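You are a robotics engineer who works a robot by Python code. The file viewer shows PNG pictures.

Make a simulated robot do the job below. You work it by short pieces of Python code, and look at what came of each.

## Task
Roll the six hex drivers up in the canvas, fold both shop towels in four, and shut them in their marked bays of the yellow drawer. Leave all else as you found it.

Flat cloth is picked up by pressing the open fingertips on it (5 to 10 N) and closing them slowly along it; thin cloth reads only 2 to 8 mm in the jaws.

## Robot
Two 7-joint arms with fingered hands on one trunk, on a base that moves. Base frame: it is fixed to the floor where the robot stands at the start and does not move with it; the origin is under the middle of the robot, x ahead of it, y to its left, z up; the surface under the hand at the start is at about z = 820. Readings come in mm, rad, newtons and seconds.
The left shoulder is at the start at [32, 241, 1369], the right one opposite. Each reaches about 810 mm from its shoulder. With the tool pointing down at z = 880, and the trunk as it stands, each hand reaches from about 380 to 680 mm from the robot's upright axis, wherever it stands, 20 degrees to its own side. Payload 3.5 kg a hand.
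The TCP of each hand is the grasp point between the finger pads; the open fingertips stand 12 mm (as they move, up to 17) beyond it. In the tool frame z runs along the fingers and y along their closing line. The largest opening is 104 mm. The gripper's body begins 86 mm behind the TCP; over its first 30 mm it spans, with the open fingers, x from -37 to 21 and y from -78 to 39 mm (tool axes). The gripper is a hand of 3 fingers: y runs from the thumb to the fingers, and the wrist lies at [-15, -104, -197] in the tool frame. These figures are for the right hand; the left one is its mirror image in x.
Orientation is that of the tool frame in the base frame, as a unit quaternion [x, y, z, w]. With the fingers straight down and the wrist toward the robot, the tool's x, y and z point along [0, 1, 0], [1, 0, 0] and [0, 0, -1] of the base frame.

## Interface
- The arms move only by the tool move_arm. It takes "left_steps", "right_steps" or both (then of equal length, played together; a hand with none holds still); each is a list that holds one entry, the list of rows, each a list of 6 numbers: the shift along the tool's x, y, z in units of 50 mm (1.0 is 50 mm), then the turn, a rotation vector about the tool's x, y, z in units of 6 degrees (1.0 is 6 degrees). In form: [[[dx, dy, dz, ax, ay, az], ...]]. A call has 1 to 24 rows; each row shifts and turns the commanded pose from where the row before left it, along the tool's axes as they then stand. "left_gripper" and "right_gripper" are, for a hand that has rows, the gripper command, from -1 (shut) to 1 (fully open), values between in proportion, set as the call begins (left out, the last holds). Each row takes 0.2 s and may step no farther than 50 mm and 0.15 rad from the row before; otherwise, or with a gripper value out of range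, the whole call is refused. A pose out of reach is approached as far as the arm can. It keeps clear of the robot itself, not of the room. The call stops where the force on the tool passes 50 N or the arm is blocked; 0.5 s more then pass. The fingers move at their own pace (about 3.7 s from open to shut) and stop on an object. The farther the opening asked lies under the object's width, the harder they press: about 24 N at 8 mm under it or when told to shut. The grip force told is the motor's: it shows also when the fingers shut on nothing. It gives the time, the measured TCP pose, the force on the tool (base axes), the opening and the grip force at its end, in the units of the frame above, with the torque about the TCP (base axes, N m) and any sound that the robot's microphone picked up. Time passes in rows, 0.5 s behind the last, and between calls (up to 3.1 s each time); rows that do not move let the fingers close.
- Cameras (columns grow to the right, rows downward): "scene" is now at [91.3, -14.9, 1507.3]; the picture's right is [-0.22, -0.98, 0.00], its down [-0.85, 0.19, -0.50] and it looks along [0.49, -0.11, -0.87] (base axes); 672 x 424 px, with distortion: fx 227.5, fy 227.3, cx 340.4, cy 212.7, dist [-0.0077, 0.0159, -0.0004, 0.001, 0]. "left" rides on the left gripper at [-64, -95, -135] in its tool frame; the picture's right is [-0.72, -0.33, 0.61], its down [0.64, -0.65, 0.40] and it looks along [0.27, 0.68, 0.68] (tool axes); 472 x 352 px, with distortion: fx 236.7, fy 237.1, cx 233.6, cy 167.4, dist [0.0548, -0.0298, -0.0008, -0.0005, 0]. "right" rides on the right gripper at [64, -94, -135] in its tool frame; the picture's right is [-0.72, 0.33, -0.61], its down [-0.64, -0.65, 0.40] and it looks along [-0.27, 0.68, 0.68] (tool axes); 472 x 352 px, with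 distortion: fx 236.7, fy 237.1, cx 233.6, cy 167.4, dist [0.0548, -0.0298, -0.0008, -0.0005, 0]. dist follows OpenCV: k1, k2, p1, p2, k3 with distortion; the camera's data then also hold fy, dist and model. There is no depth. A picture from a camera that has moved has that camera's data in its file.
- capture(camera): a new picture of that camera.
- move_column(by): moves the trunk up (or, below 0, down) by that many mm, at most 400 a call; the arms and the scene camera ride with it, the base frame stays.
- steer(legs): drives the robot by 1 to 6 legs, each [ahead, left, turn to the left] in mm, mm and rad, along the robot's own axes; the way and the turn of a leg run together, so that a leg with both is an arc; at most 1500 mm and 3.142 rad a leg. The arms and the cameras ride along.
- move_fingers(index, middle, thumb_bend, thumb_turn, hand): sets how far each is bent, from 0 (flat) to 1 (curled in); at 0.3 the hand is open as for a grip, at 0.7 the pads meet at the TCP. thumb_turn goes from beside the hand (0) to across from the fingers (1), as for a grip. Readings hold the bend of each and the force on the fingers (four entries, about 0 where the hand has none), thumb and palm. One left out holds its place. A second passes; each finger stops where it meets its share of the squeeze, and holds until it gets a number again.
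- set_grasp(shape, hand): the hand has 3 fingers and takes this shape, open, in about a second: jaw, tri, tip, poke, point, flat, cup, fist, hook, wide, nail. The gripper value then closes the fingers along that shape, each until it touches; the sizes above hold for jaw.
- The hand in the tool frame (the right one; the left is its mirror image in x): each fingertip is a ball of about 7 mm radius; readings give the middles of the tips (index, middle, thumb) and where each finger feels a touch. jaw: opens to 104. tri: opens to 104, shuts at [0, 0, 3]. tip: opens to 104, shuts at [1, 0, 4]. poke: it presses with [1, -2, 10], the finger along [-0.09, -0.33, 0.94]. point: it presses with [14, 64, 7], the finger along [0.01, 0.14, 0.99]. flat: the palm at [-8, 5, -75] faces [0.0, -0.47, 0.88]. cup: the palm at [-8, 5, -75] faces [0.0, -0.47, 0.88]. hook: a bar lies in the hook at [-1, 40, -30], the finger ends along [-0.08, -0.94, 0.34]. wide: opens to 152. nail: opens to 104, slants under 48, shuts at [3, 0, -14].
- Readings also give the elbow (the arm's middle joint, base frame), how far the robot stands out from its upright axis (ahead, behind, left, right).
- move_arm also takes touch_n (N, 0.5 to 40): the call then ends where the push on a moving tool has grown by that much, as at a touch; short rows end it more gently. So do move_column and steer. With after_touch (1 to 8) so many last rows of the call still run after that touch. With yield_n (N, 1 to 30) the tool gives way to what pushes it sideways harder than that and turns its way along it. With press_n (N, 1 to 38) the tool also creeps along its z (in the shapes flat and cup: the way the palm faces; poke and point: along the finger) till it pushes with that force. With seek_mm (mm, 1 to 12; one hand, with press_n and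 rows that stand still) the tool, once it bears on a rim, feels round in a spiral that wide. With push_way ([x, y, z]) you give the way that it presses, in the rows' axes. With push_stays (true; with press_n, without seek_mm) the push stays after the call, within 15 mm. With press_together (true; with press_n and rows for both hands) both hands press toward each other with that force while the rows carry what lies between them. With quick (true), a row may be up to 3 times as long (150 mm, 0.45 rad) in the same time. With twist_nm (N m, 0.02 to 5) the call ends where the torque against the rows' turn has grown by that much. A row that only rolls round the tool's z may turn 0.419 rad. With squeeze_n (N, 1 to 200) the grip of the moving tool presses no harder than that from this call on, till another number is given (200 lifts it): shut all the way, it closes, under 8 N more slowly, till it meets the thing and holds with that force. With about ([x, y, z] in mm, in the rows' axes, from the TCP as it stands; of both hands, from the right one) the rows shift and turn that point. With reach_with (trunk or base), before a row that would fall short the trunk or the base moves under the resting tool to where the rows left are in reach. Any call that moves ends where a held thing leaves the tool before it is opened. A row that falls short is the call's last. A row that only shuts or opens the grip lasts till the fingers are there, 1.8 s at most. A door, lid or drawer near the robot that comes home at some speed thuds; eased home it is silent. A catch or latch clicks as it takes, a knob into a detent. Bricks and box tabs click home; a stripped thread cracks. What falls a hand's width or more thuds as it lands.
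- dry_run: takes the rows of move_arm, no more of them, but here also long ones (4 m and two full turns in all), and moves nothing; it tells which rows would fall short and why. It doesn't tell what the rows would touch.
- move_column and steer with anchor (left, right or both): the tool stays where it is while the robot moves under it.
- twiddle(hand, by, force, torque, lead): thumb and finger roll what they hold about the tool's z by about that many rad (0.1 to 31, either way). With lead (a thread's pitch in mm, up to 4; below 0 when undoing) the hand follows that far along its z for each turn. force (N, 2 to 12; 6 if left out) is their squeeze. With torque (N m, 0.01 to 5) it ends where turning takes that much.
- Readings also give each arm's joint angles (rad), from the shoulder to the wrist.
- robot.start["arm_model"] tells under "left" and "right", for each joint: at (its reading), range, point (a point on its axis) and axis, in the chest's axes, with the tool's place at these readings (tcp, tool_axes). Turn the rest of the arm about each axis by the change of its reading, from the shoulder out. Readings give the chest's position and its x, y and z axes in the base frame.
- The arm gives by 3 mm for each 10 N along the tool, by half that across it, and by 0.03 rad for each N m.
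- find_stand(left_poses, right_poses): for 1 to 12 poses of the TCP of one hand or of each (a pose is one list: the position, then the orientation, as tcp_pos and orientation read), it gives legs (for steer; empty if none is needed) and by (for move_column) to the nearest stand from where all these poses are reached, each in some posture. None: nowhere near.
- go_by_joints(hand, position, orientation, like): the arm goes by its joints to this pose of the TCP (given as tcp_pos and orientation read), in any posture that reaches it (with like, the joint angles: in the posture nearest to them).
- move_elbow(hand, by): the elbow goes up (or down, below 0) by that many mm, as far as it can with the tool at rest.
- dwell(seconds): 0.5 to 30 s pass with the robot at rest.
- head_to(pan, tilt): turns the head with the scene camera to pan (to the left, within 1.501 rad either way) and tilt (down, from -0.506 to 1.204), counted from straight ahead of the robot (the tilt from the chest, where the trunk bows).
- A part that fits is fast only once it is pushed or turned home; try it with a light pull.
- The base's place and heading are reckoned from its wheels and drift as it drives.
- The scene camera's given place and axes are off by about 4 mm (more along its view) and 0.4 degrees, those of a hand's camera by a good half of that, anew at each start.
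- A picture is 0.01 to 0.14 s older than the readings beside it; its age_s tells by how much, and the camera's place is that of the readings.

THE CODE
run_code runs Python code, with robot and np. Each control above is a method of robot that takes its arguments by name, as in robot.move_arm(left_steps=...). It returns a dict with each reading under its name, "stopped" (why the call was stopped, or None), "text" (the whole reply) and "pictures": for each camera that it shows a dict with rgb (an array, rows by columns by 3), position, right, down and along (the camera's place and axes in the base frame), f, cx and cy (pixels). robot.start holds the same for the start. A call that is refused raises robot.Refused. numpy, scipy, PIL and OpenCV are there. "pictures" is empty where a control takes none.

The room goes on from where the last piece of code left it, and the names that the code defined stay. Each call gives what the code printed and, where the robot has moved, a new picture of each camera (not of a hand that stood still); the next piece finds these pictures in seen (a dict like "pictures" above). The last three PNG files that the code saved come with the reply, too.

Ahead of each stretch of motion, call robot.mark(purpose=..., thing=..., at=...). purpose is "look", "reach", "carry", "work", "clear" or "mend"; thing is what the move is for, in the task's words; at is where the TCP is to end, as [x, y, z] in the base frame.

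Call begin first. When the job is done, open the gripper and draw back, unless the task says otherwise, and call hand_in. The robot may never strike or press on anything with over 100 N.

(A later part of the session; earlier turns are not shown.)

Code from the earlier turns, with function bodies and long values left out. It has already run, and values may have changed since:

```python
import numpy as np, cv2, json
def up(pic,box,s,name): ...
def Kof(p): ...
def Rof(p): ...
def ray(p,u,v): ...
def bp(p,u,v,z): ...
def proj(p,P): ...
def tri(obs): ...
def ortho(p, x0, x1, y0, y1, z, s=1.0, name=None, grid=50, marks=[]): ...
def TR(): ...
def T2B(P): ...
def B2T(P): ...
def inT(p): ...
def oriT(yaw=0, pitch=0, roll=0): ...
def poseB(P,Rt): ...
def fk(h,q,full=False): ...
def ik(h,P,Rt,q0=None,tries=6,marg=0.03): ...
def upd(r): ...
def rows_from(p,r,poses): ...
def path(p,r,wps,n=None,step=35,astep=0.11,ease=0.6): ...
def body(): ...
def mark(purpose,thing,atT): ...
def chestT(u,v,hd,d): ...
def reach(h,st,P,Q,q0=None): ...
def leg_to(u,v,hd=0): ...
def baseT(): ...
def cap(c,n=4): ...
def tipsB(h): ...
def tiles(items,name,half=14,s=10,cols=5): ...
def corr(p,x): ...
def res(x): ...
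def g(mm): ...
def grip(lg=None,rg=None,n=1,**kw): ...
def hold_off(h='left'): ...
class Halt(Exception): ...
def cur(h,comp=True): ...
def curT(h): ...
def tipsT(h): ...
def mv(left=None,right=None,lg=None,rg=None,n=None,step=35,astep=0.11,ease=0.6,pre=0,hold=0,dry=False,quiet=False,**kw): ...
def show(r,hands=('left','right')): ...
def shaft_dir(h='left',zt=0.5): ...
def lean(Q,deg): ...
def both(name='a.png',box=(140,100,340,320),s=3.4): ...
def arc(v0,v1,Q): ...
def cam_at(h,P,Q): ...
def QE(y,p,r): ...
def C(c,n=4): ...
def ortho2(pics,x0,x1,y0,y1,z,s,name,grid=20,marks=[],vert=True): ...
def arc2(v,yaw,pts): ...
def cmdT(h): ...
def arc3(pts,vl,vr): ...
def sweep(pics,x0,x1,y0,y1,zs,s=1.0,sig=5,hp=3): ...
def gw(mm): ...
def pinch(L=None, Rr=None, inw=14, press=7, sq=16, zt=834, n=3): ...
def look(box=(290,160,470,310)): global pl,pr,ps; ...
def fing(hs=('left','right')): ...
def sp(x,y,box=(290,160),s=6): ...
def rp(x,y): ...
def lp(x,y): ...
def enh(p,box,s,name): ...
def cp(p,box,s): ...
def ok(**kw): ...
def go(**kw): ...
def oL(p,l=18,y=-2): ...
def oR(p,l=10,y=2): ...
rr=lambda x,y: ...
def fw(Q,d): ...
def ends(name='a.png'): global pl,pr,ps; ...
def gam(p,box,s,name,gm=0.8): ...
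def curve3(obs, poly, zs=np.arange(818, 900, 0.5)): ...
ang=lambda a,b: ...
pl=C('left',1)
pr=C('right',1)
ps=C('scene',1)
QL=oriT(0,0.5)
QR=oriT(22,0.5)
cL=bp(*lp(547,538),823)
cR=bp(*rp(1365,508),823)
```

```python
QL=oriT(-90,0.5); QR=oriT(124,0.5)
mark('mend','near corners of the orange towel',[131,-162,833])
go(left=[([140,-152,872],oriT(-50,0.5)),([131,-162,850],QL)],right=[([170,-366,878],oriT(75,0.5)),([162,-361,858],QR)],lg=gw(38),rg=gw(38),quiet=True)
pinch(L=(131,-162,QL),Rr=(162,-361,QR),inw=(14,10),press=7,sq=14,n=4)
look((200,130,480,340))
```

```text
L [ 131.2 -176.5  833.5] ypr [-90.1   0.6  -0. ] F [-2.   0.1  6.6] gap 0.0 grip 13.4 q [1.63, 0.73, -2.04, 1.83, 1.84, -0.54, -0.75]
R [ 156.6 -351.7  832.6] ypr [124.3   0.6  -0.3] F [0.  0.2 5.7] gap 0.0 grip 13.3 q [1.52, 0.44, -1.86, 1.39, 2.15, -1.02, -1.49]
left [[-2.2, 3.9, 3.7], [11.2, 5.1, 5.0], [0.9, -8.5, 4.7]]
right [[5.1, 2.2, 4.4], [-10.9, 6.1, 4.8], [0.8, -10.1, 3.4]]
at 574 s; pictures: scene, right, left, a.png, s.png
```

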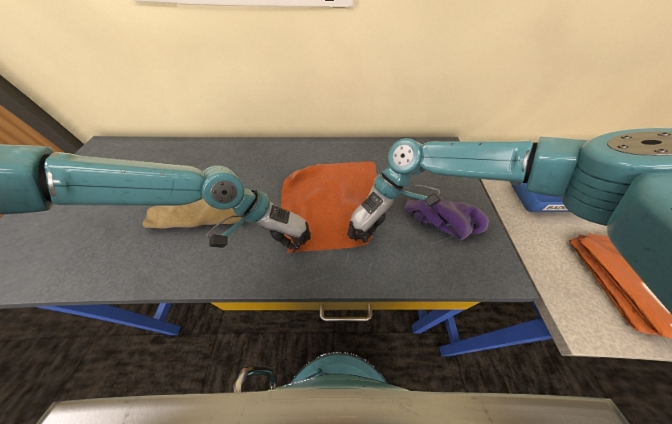

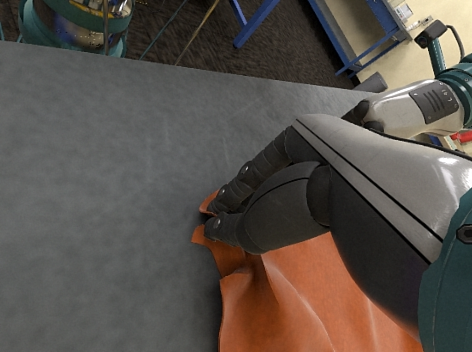

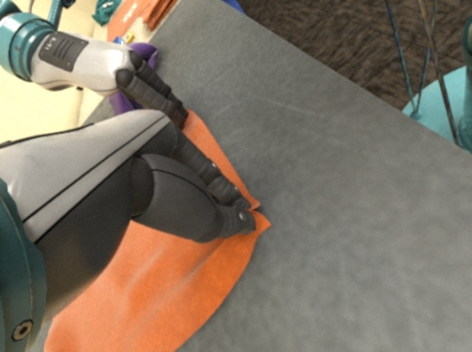

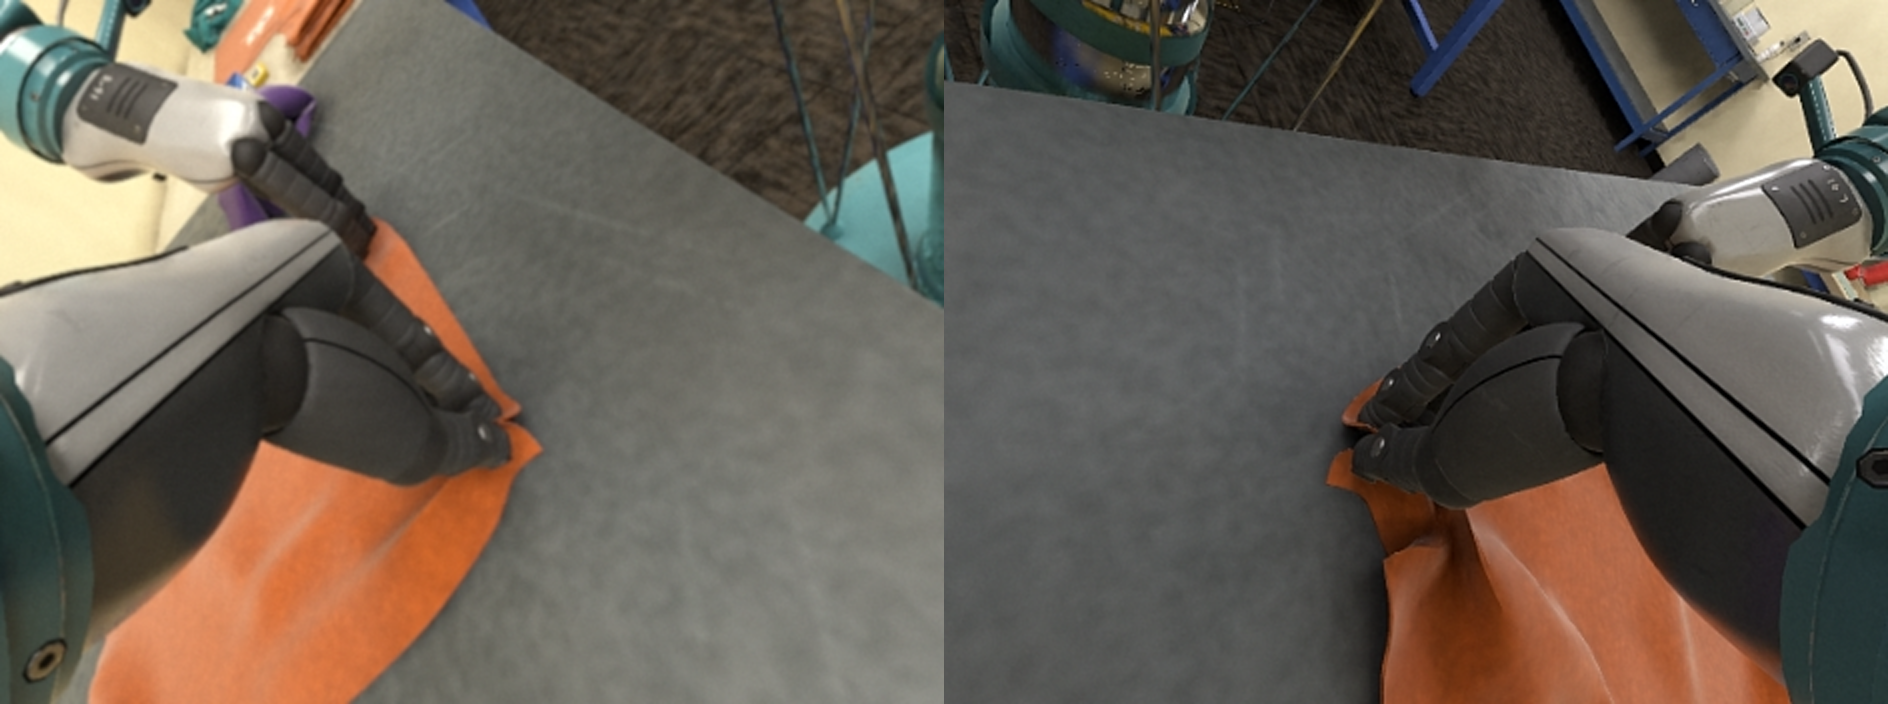

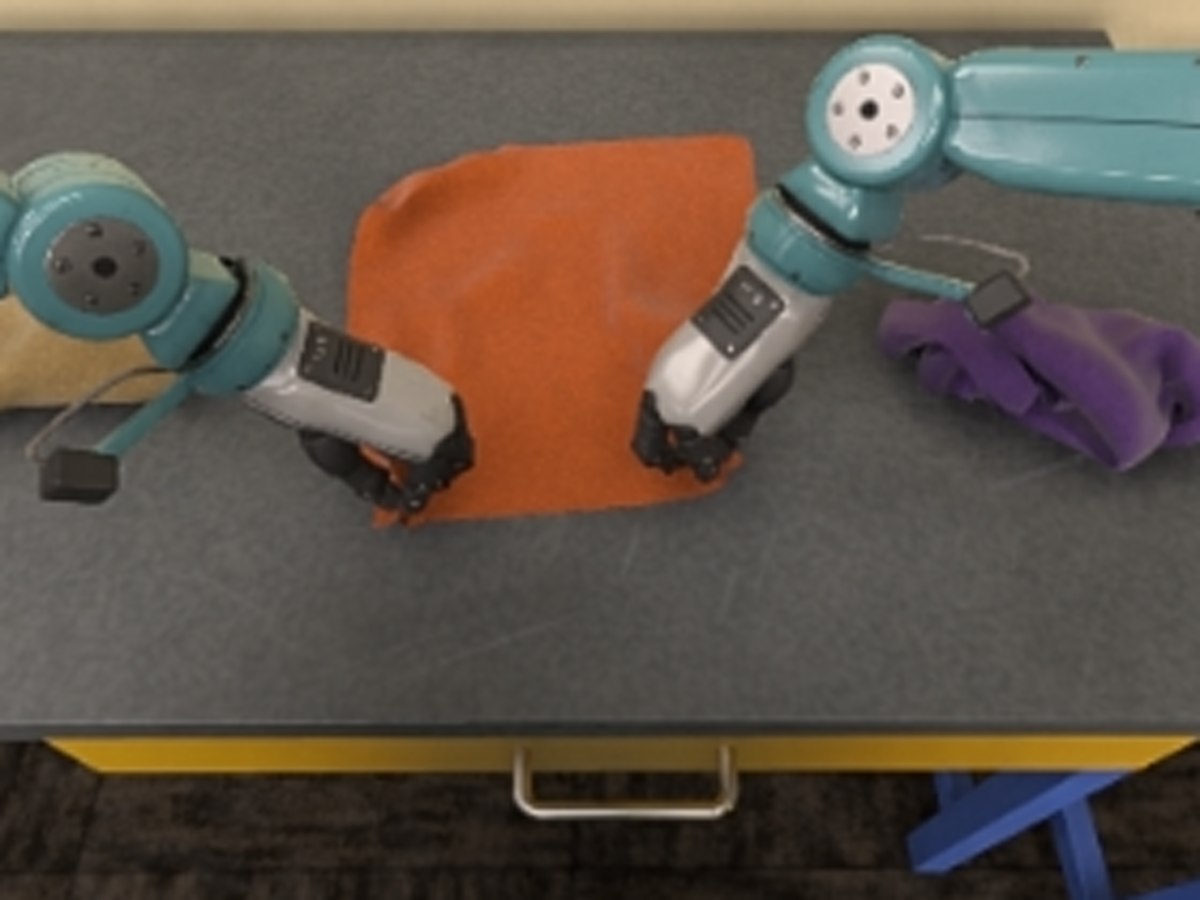

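```python
mark('work','lift the orange towel by two corners',[140,-178,1150])
go(left=[([138,-177,880],QL),([165,-178,1010],oriT(-92,-3)),([140,-178,1150],oriT(-95,-6))],right=[([152,-356,880],oriT(112,0.5)),([166,-360,1010],oriT(98,-3)),([140,-362,1150],oriT(95,-6))],n=14)
look((200,30,480,300))
```

```text
L [ 141.5 -178.9 1149. ] ypr [-94.9  -5.8  -0.4] F [-1.5  0.3 -0.7] gap 0.0 grip 13.5 q [2.11, 0.82, -1.65, 1.79, 2.38, -1.15, -0.74]
R [ 140.1 -361.4 1148.2] ypr [95.  -5.5  0. ] F [ 0.4  1.2 -0.6] gap 0.0 grip 13.7 q [2.13, 0.74, -1.68, 1.79, 2.37, -1.08, -0.7]
at 579 s; pictures: scene, right, left, a.png, s.png
```

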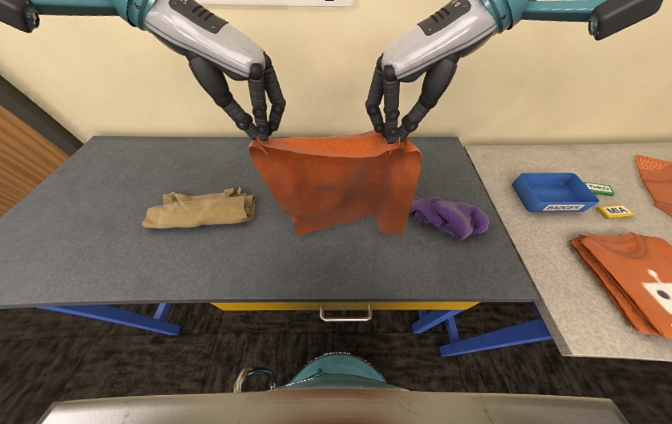

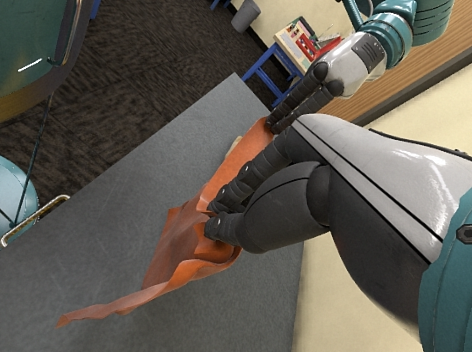

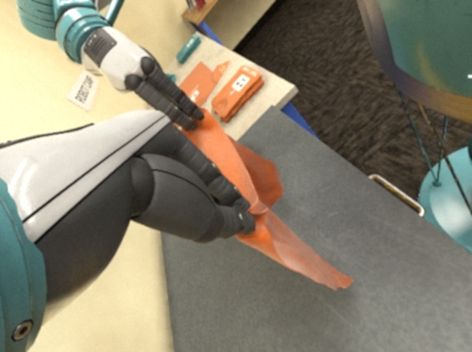

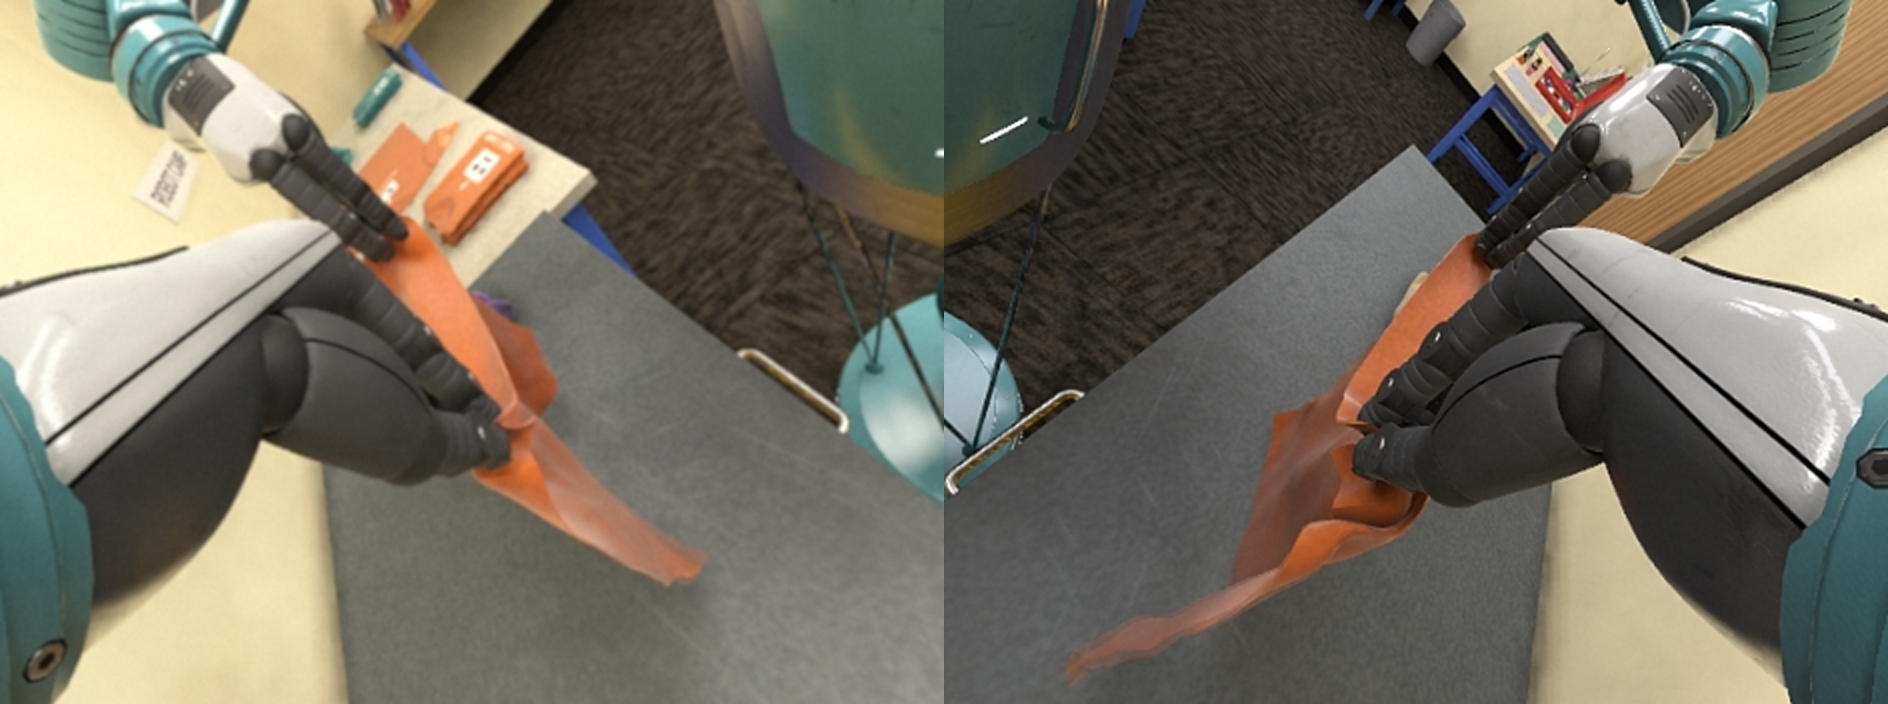

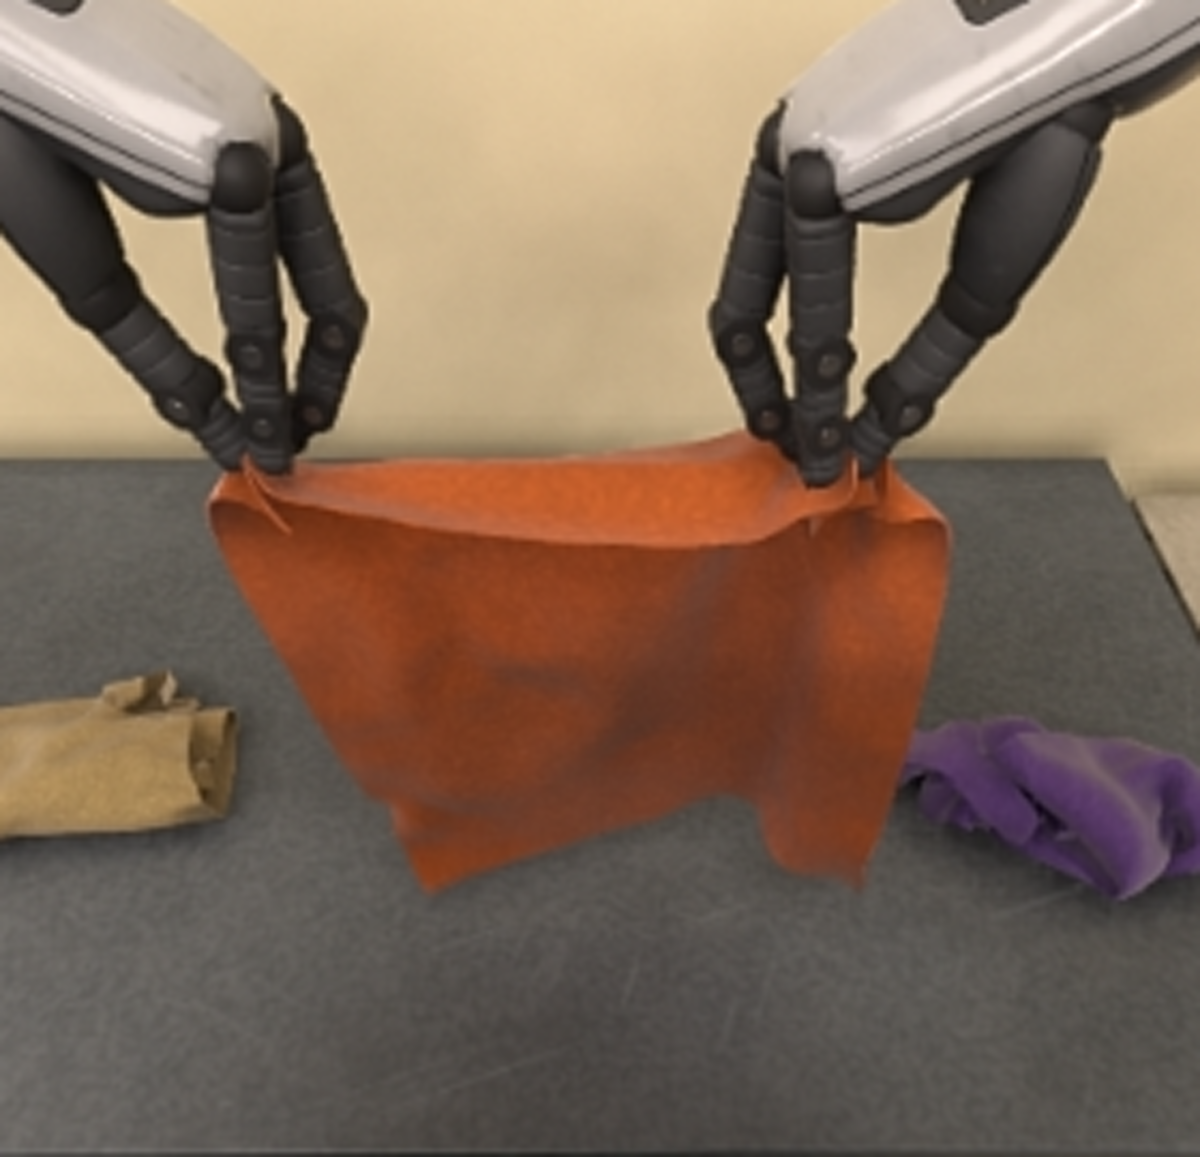

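```python
mark('work','spread the orange towel',[-62,-178,1095])
QL=oriT(-92,-6); QR=oriT(92,-6)
r=upd(robot.steer(legs=[leg_to(-345,-285,0)])); print(baseT())
go(left=[([-10,-178,1145],QL),([-55,-178,1125],QL),([-62,-178,1092],QL)],right=[([-10,-364,1145],QR),([-55,-364,1125],QR),([-62,-364,1092],QR)],n=11)
look((170,100,510,380))
```

```text
(array([-344. , -286.6]), np.float64(0.3211810454792601))
L [ -61.7 -178.5 1091.5] ypr [-92.2  -5.8  -0. ] F [-1.  -1.   0.2] gap 0.0 grip 14.2 q [2.18, 1.08, -1.74, 2.45, 2.14, -0.84, -0.36]
R [ -61.8 -364.3 1091.7] ypr [92.1 -6.1  0. ] F [ 0.2  1.4 -0.2] gap 0.0 grip 13.2 q [2.24, 0.98, -1.81, 2.45, 2.11, -0.75, -0.27]
at 584 s; pictures: scene, right, left, a.png, s.png
```

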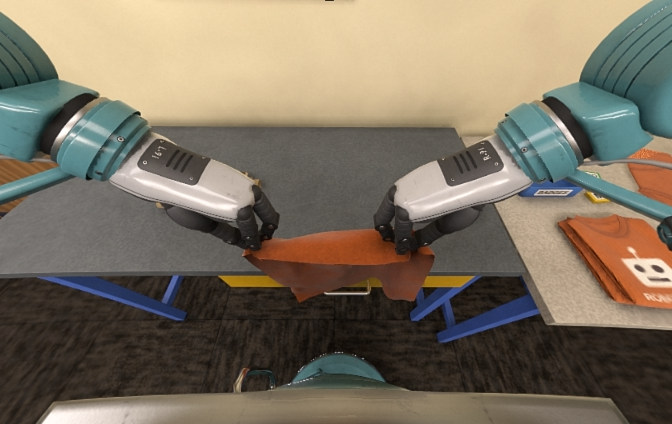

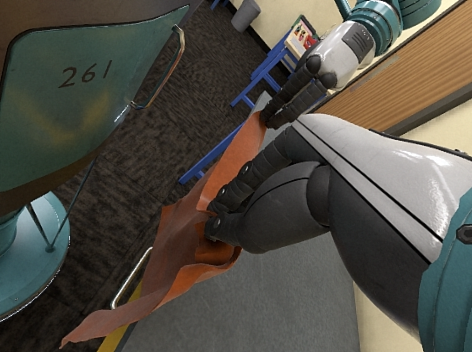

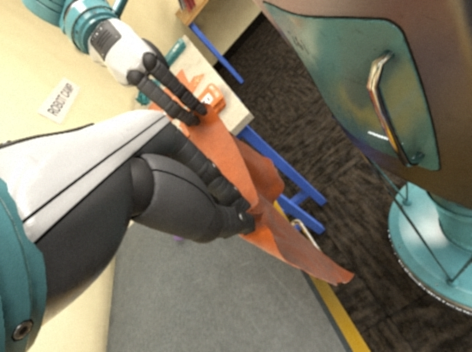

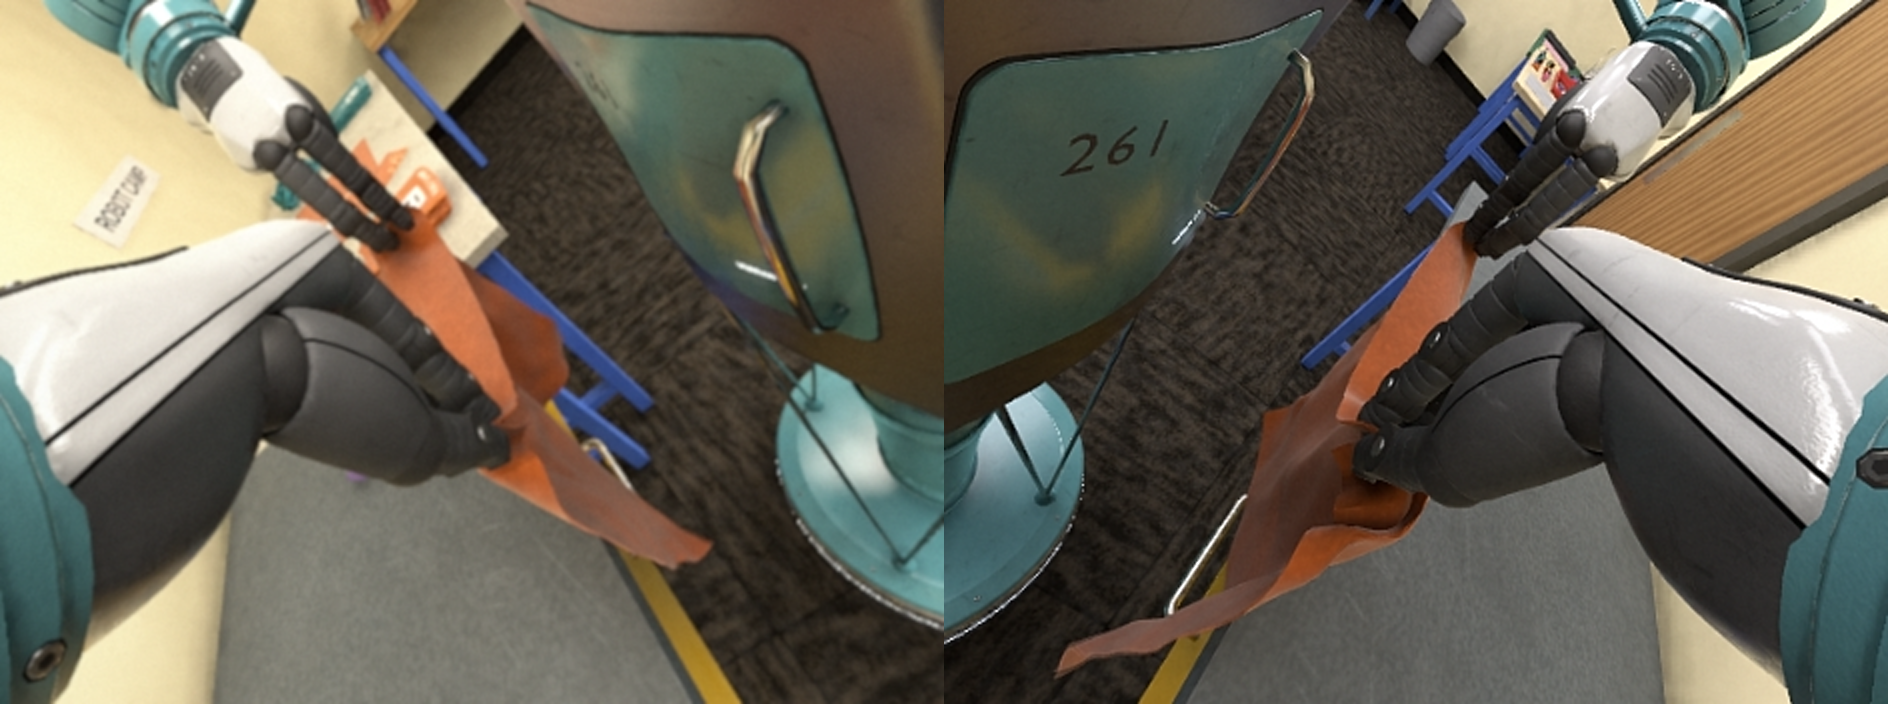

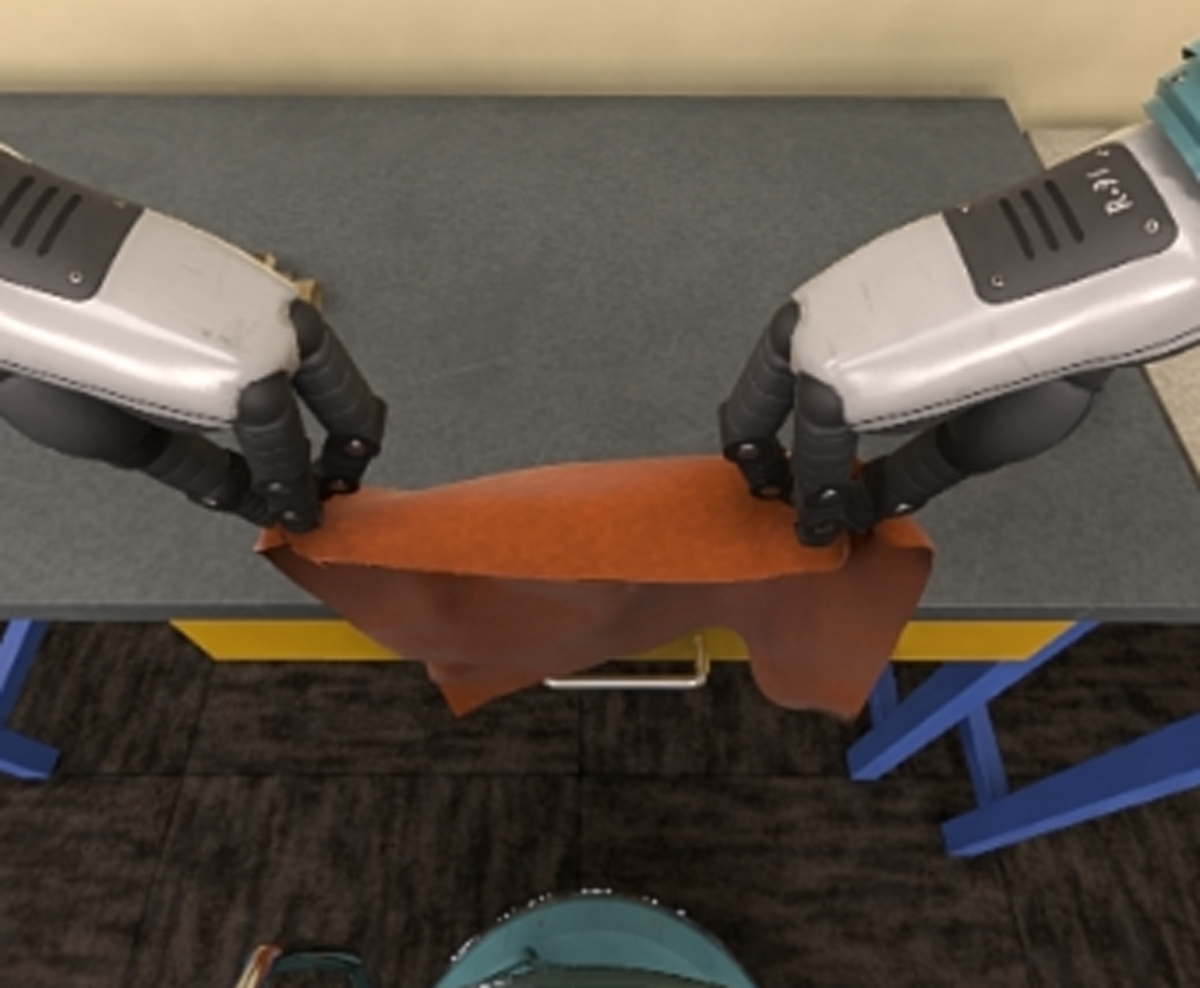

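```python
mark('work','lay the lower half of the orange towel',[250,-178,950])
QL=oriT(-90,0); QR=oriT(90,0)
go(left=[([-35,-178,1040],QL),([40,-178,975],QL),([140,-178,950],QL),([250,-178,950],oriT(-86,0))],right=[([-35,-364,1040],QR),([40,-364,975],QR),([140,-364,950],QR),([250,-364,950],oriT(86,0))],n=20)
look((220,130,460,310))
```

```text
L [ 249.8 -177.   949.9] ypr [-85.7  -0.5  -0. ] F [-0.3 -1.6 -0.3] gap 0.0 grip 14.2 q [1.68, 0.41, -1.72, 0.98, 2.23, -1.08, -1.13]
R [ 249.2 -362.7  950. ] ypr [86.3 -0.3  0.3] F [-0.9  1.2 -0.5] gap 0.0 grip 13.8 q [1.68, 0.36, -1.73, 0.97, 2.23, -1.06, -1.09]
at 589 s; pictures: scene, right, left, a.png, s.png
```

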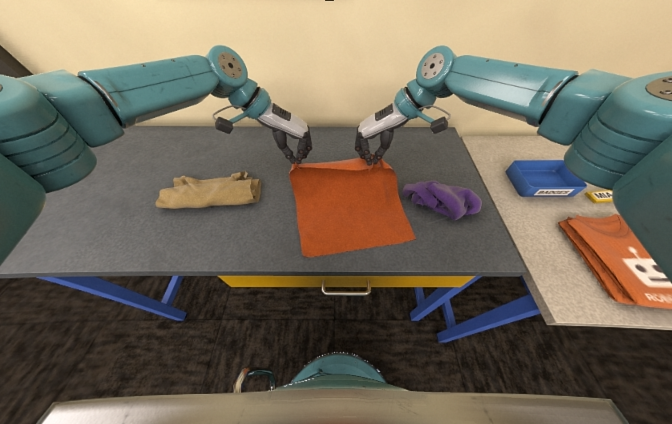

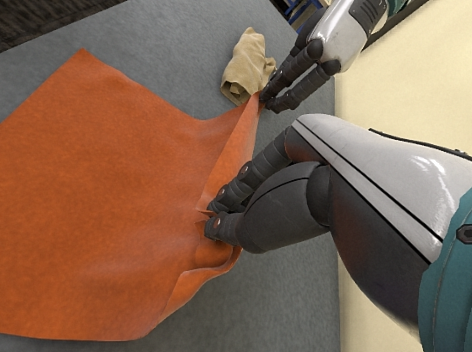

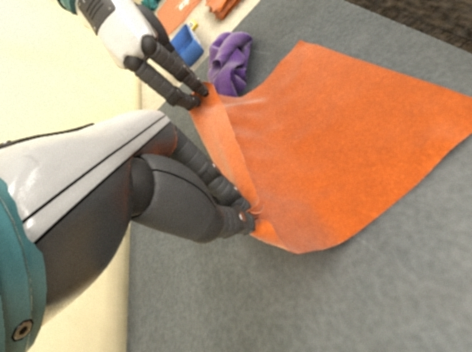

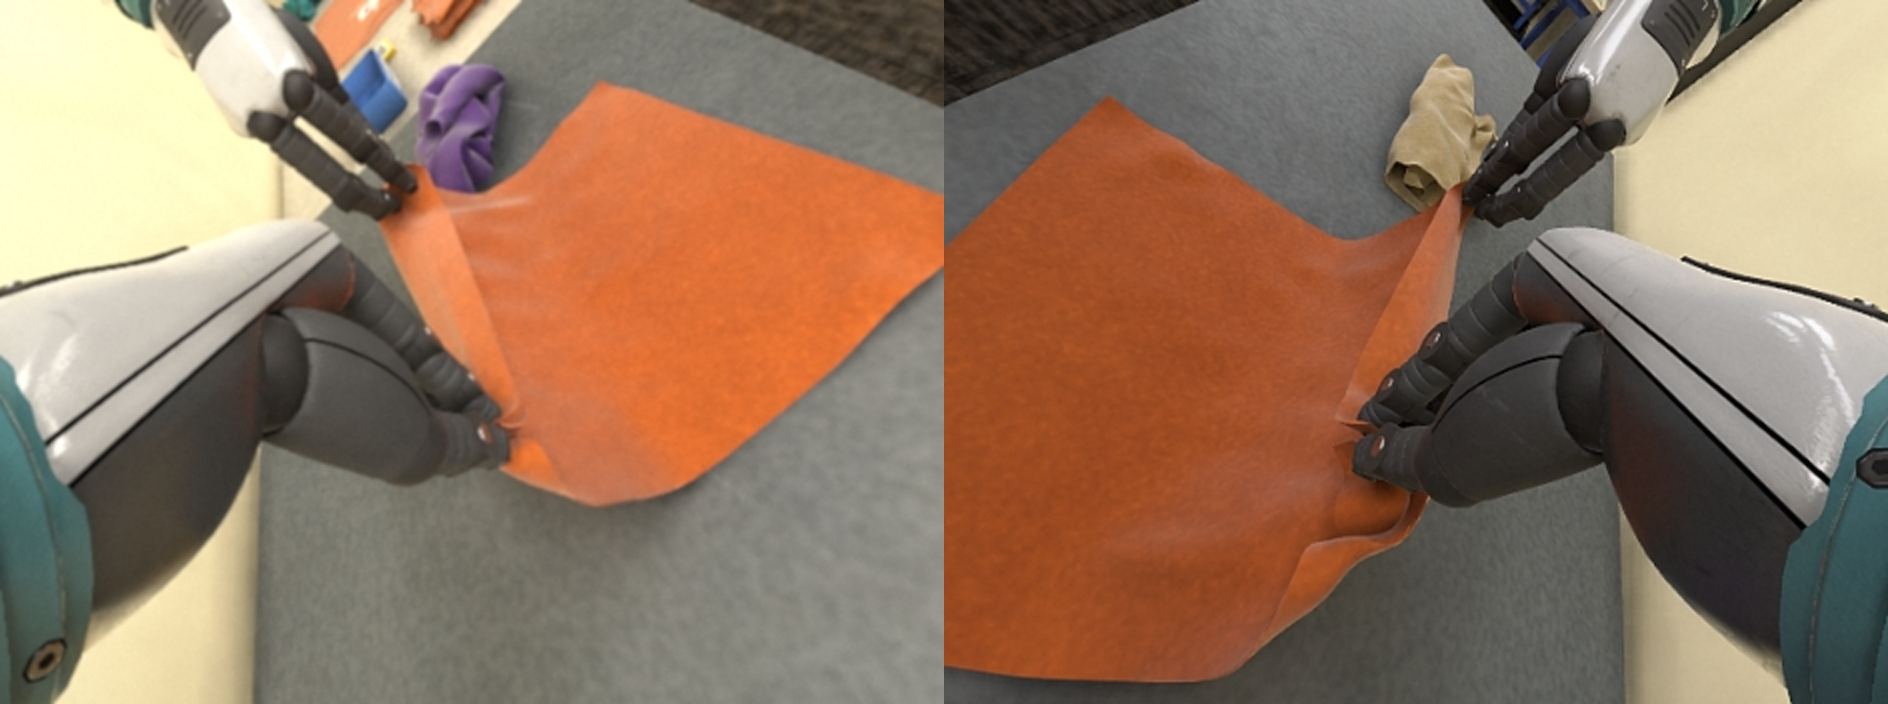

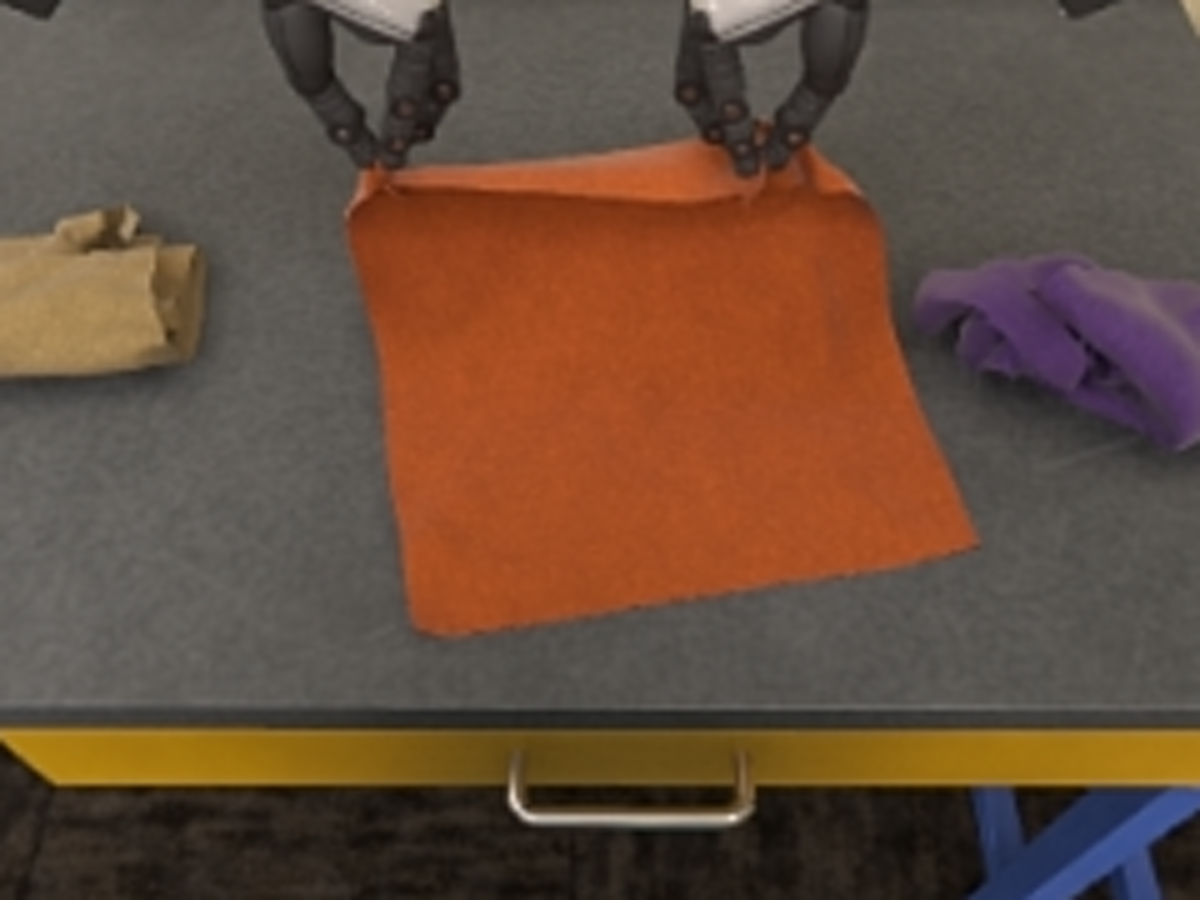

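```python
cs=cp(ps,(220,130,460,310),5)
A=bp(*cs(414,634),822); B=bp(*cs(980,547),822); print(A,B,np.linalg.norm(A-B),np.degrees(np.arctan2(B[0]-A[0],A[1]-B[1])))
print(bp(*rp(1110,96),822),bp(*lp(601,82),822))
for q in((400,500),(383,370)): print('left edge',bp(*cs(*q),822))
for q in((935,430),(900,340)): print('right edge',bp(*cs(*q),822))
gam(pr,(130,180,270,352),6,'r.png'); gam(ps,(345,145,410,205),14,'s.png');
```

```text
[  43.4 -195.9  822. ] [  92.9 -483.   822. ] 291.3127771403452 9.789667314262733
[  42.7 -195.2  822. ] [  95.  -479.7  822. ]
left edge [ 120.3 -180.9  822. ]
left edge [ 207.7 -161.9  822. ]
right edge [ 166.7 -472.2  822. ]
right edge [ 231.2 -462.5  822. ]
at 589 s; pictures: r.png, s.png
```

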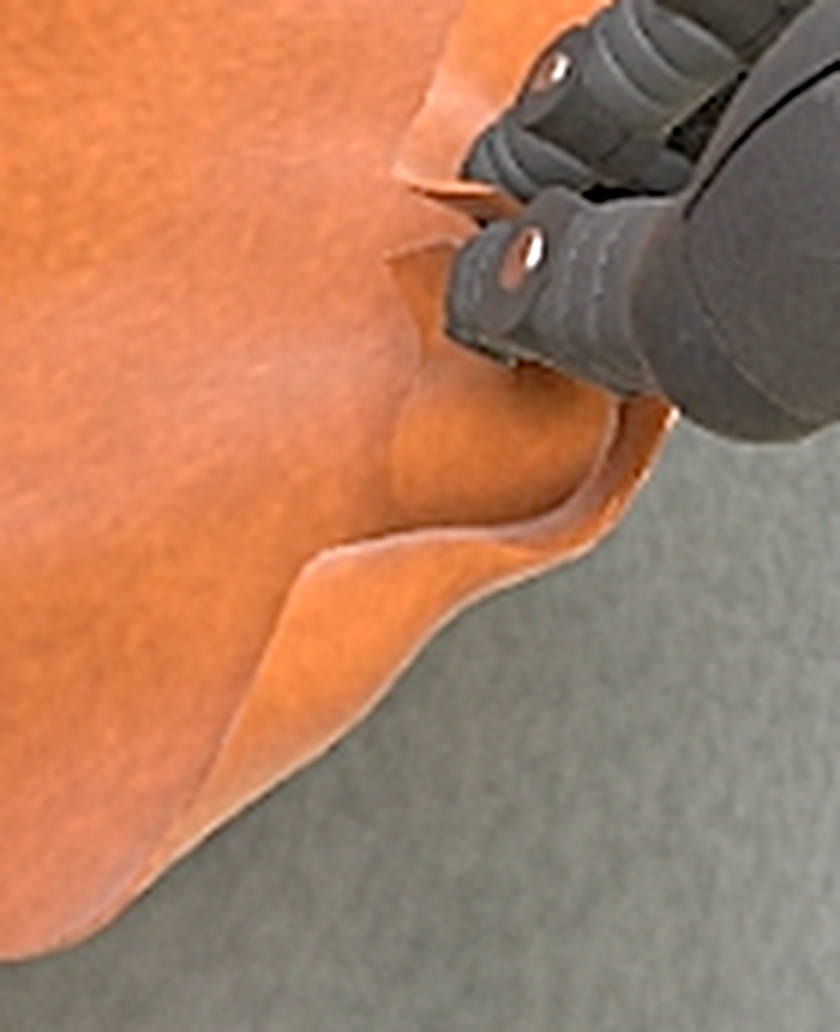

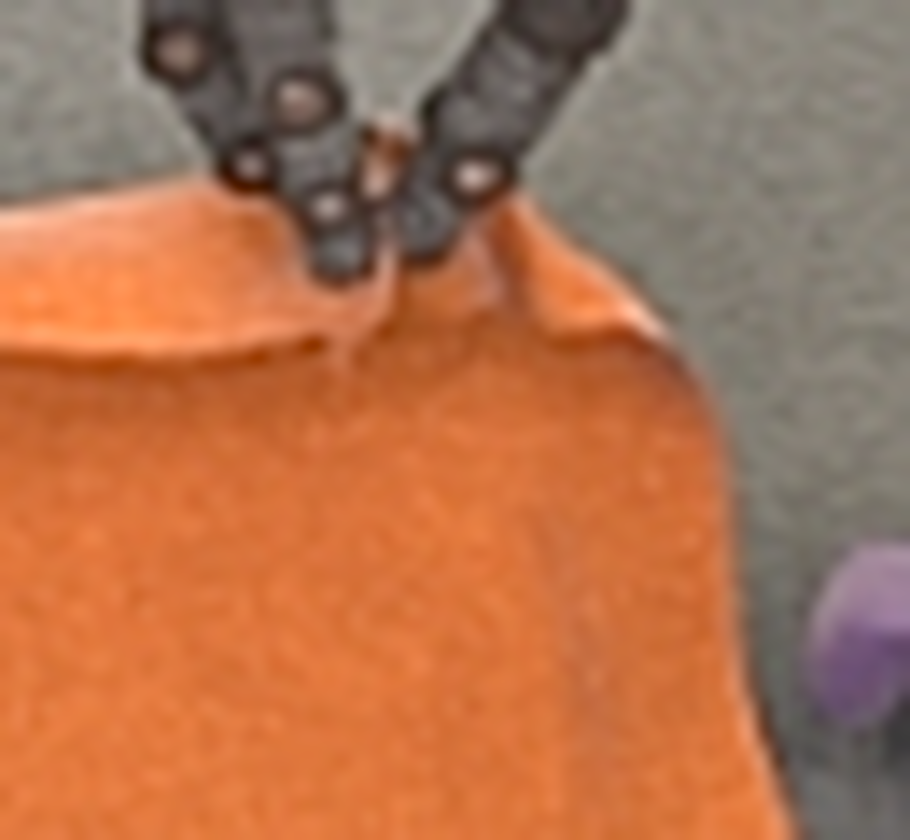

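```python
QL=oriT(-80,0.5); QR=oriT(100,0.5)
mark('work','fold the orange towel in half',[68,-246,850])
go(left=[([200,-215,945],oriT(-83,0)),([130,-235,922],QL),([86,-243,880],QL),([70,-246,850],QL)],right=[([222,-396,928],oriT(93,0)),([168,-413,903],QR),([135,-418,872],QR),([122,-421,850],QR)],n=16)
look((250,160,450,300))
ortho2([pl,pr,ps],10,290,-520,-140,826,1.65,'o.png',vert=False)
```

```text
L [  70.4 -245.9  850.5] ypr [-80.2   0.5   0.3] F [-0.1 -1.5 -0.3] gap 0.0 grip 13.3 q [1.77, 0.51, -2.17, 1.88, 1.45, -0.38, -0.02]
R [ 122.9 -421.9  849.4] ypr [99.7  0.8 -0.4] F [-0.9  0.8 -0.5] gap 0.0 grip 14.3 q [1.56, 0.71, -1.85, 1.55, 2.09, -0.86, -1.21]
at 592 s; pictures: scene, right, left, a.png, s.png, o.png
```

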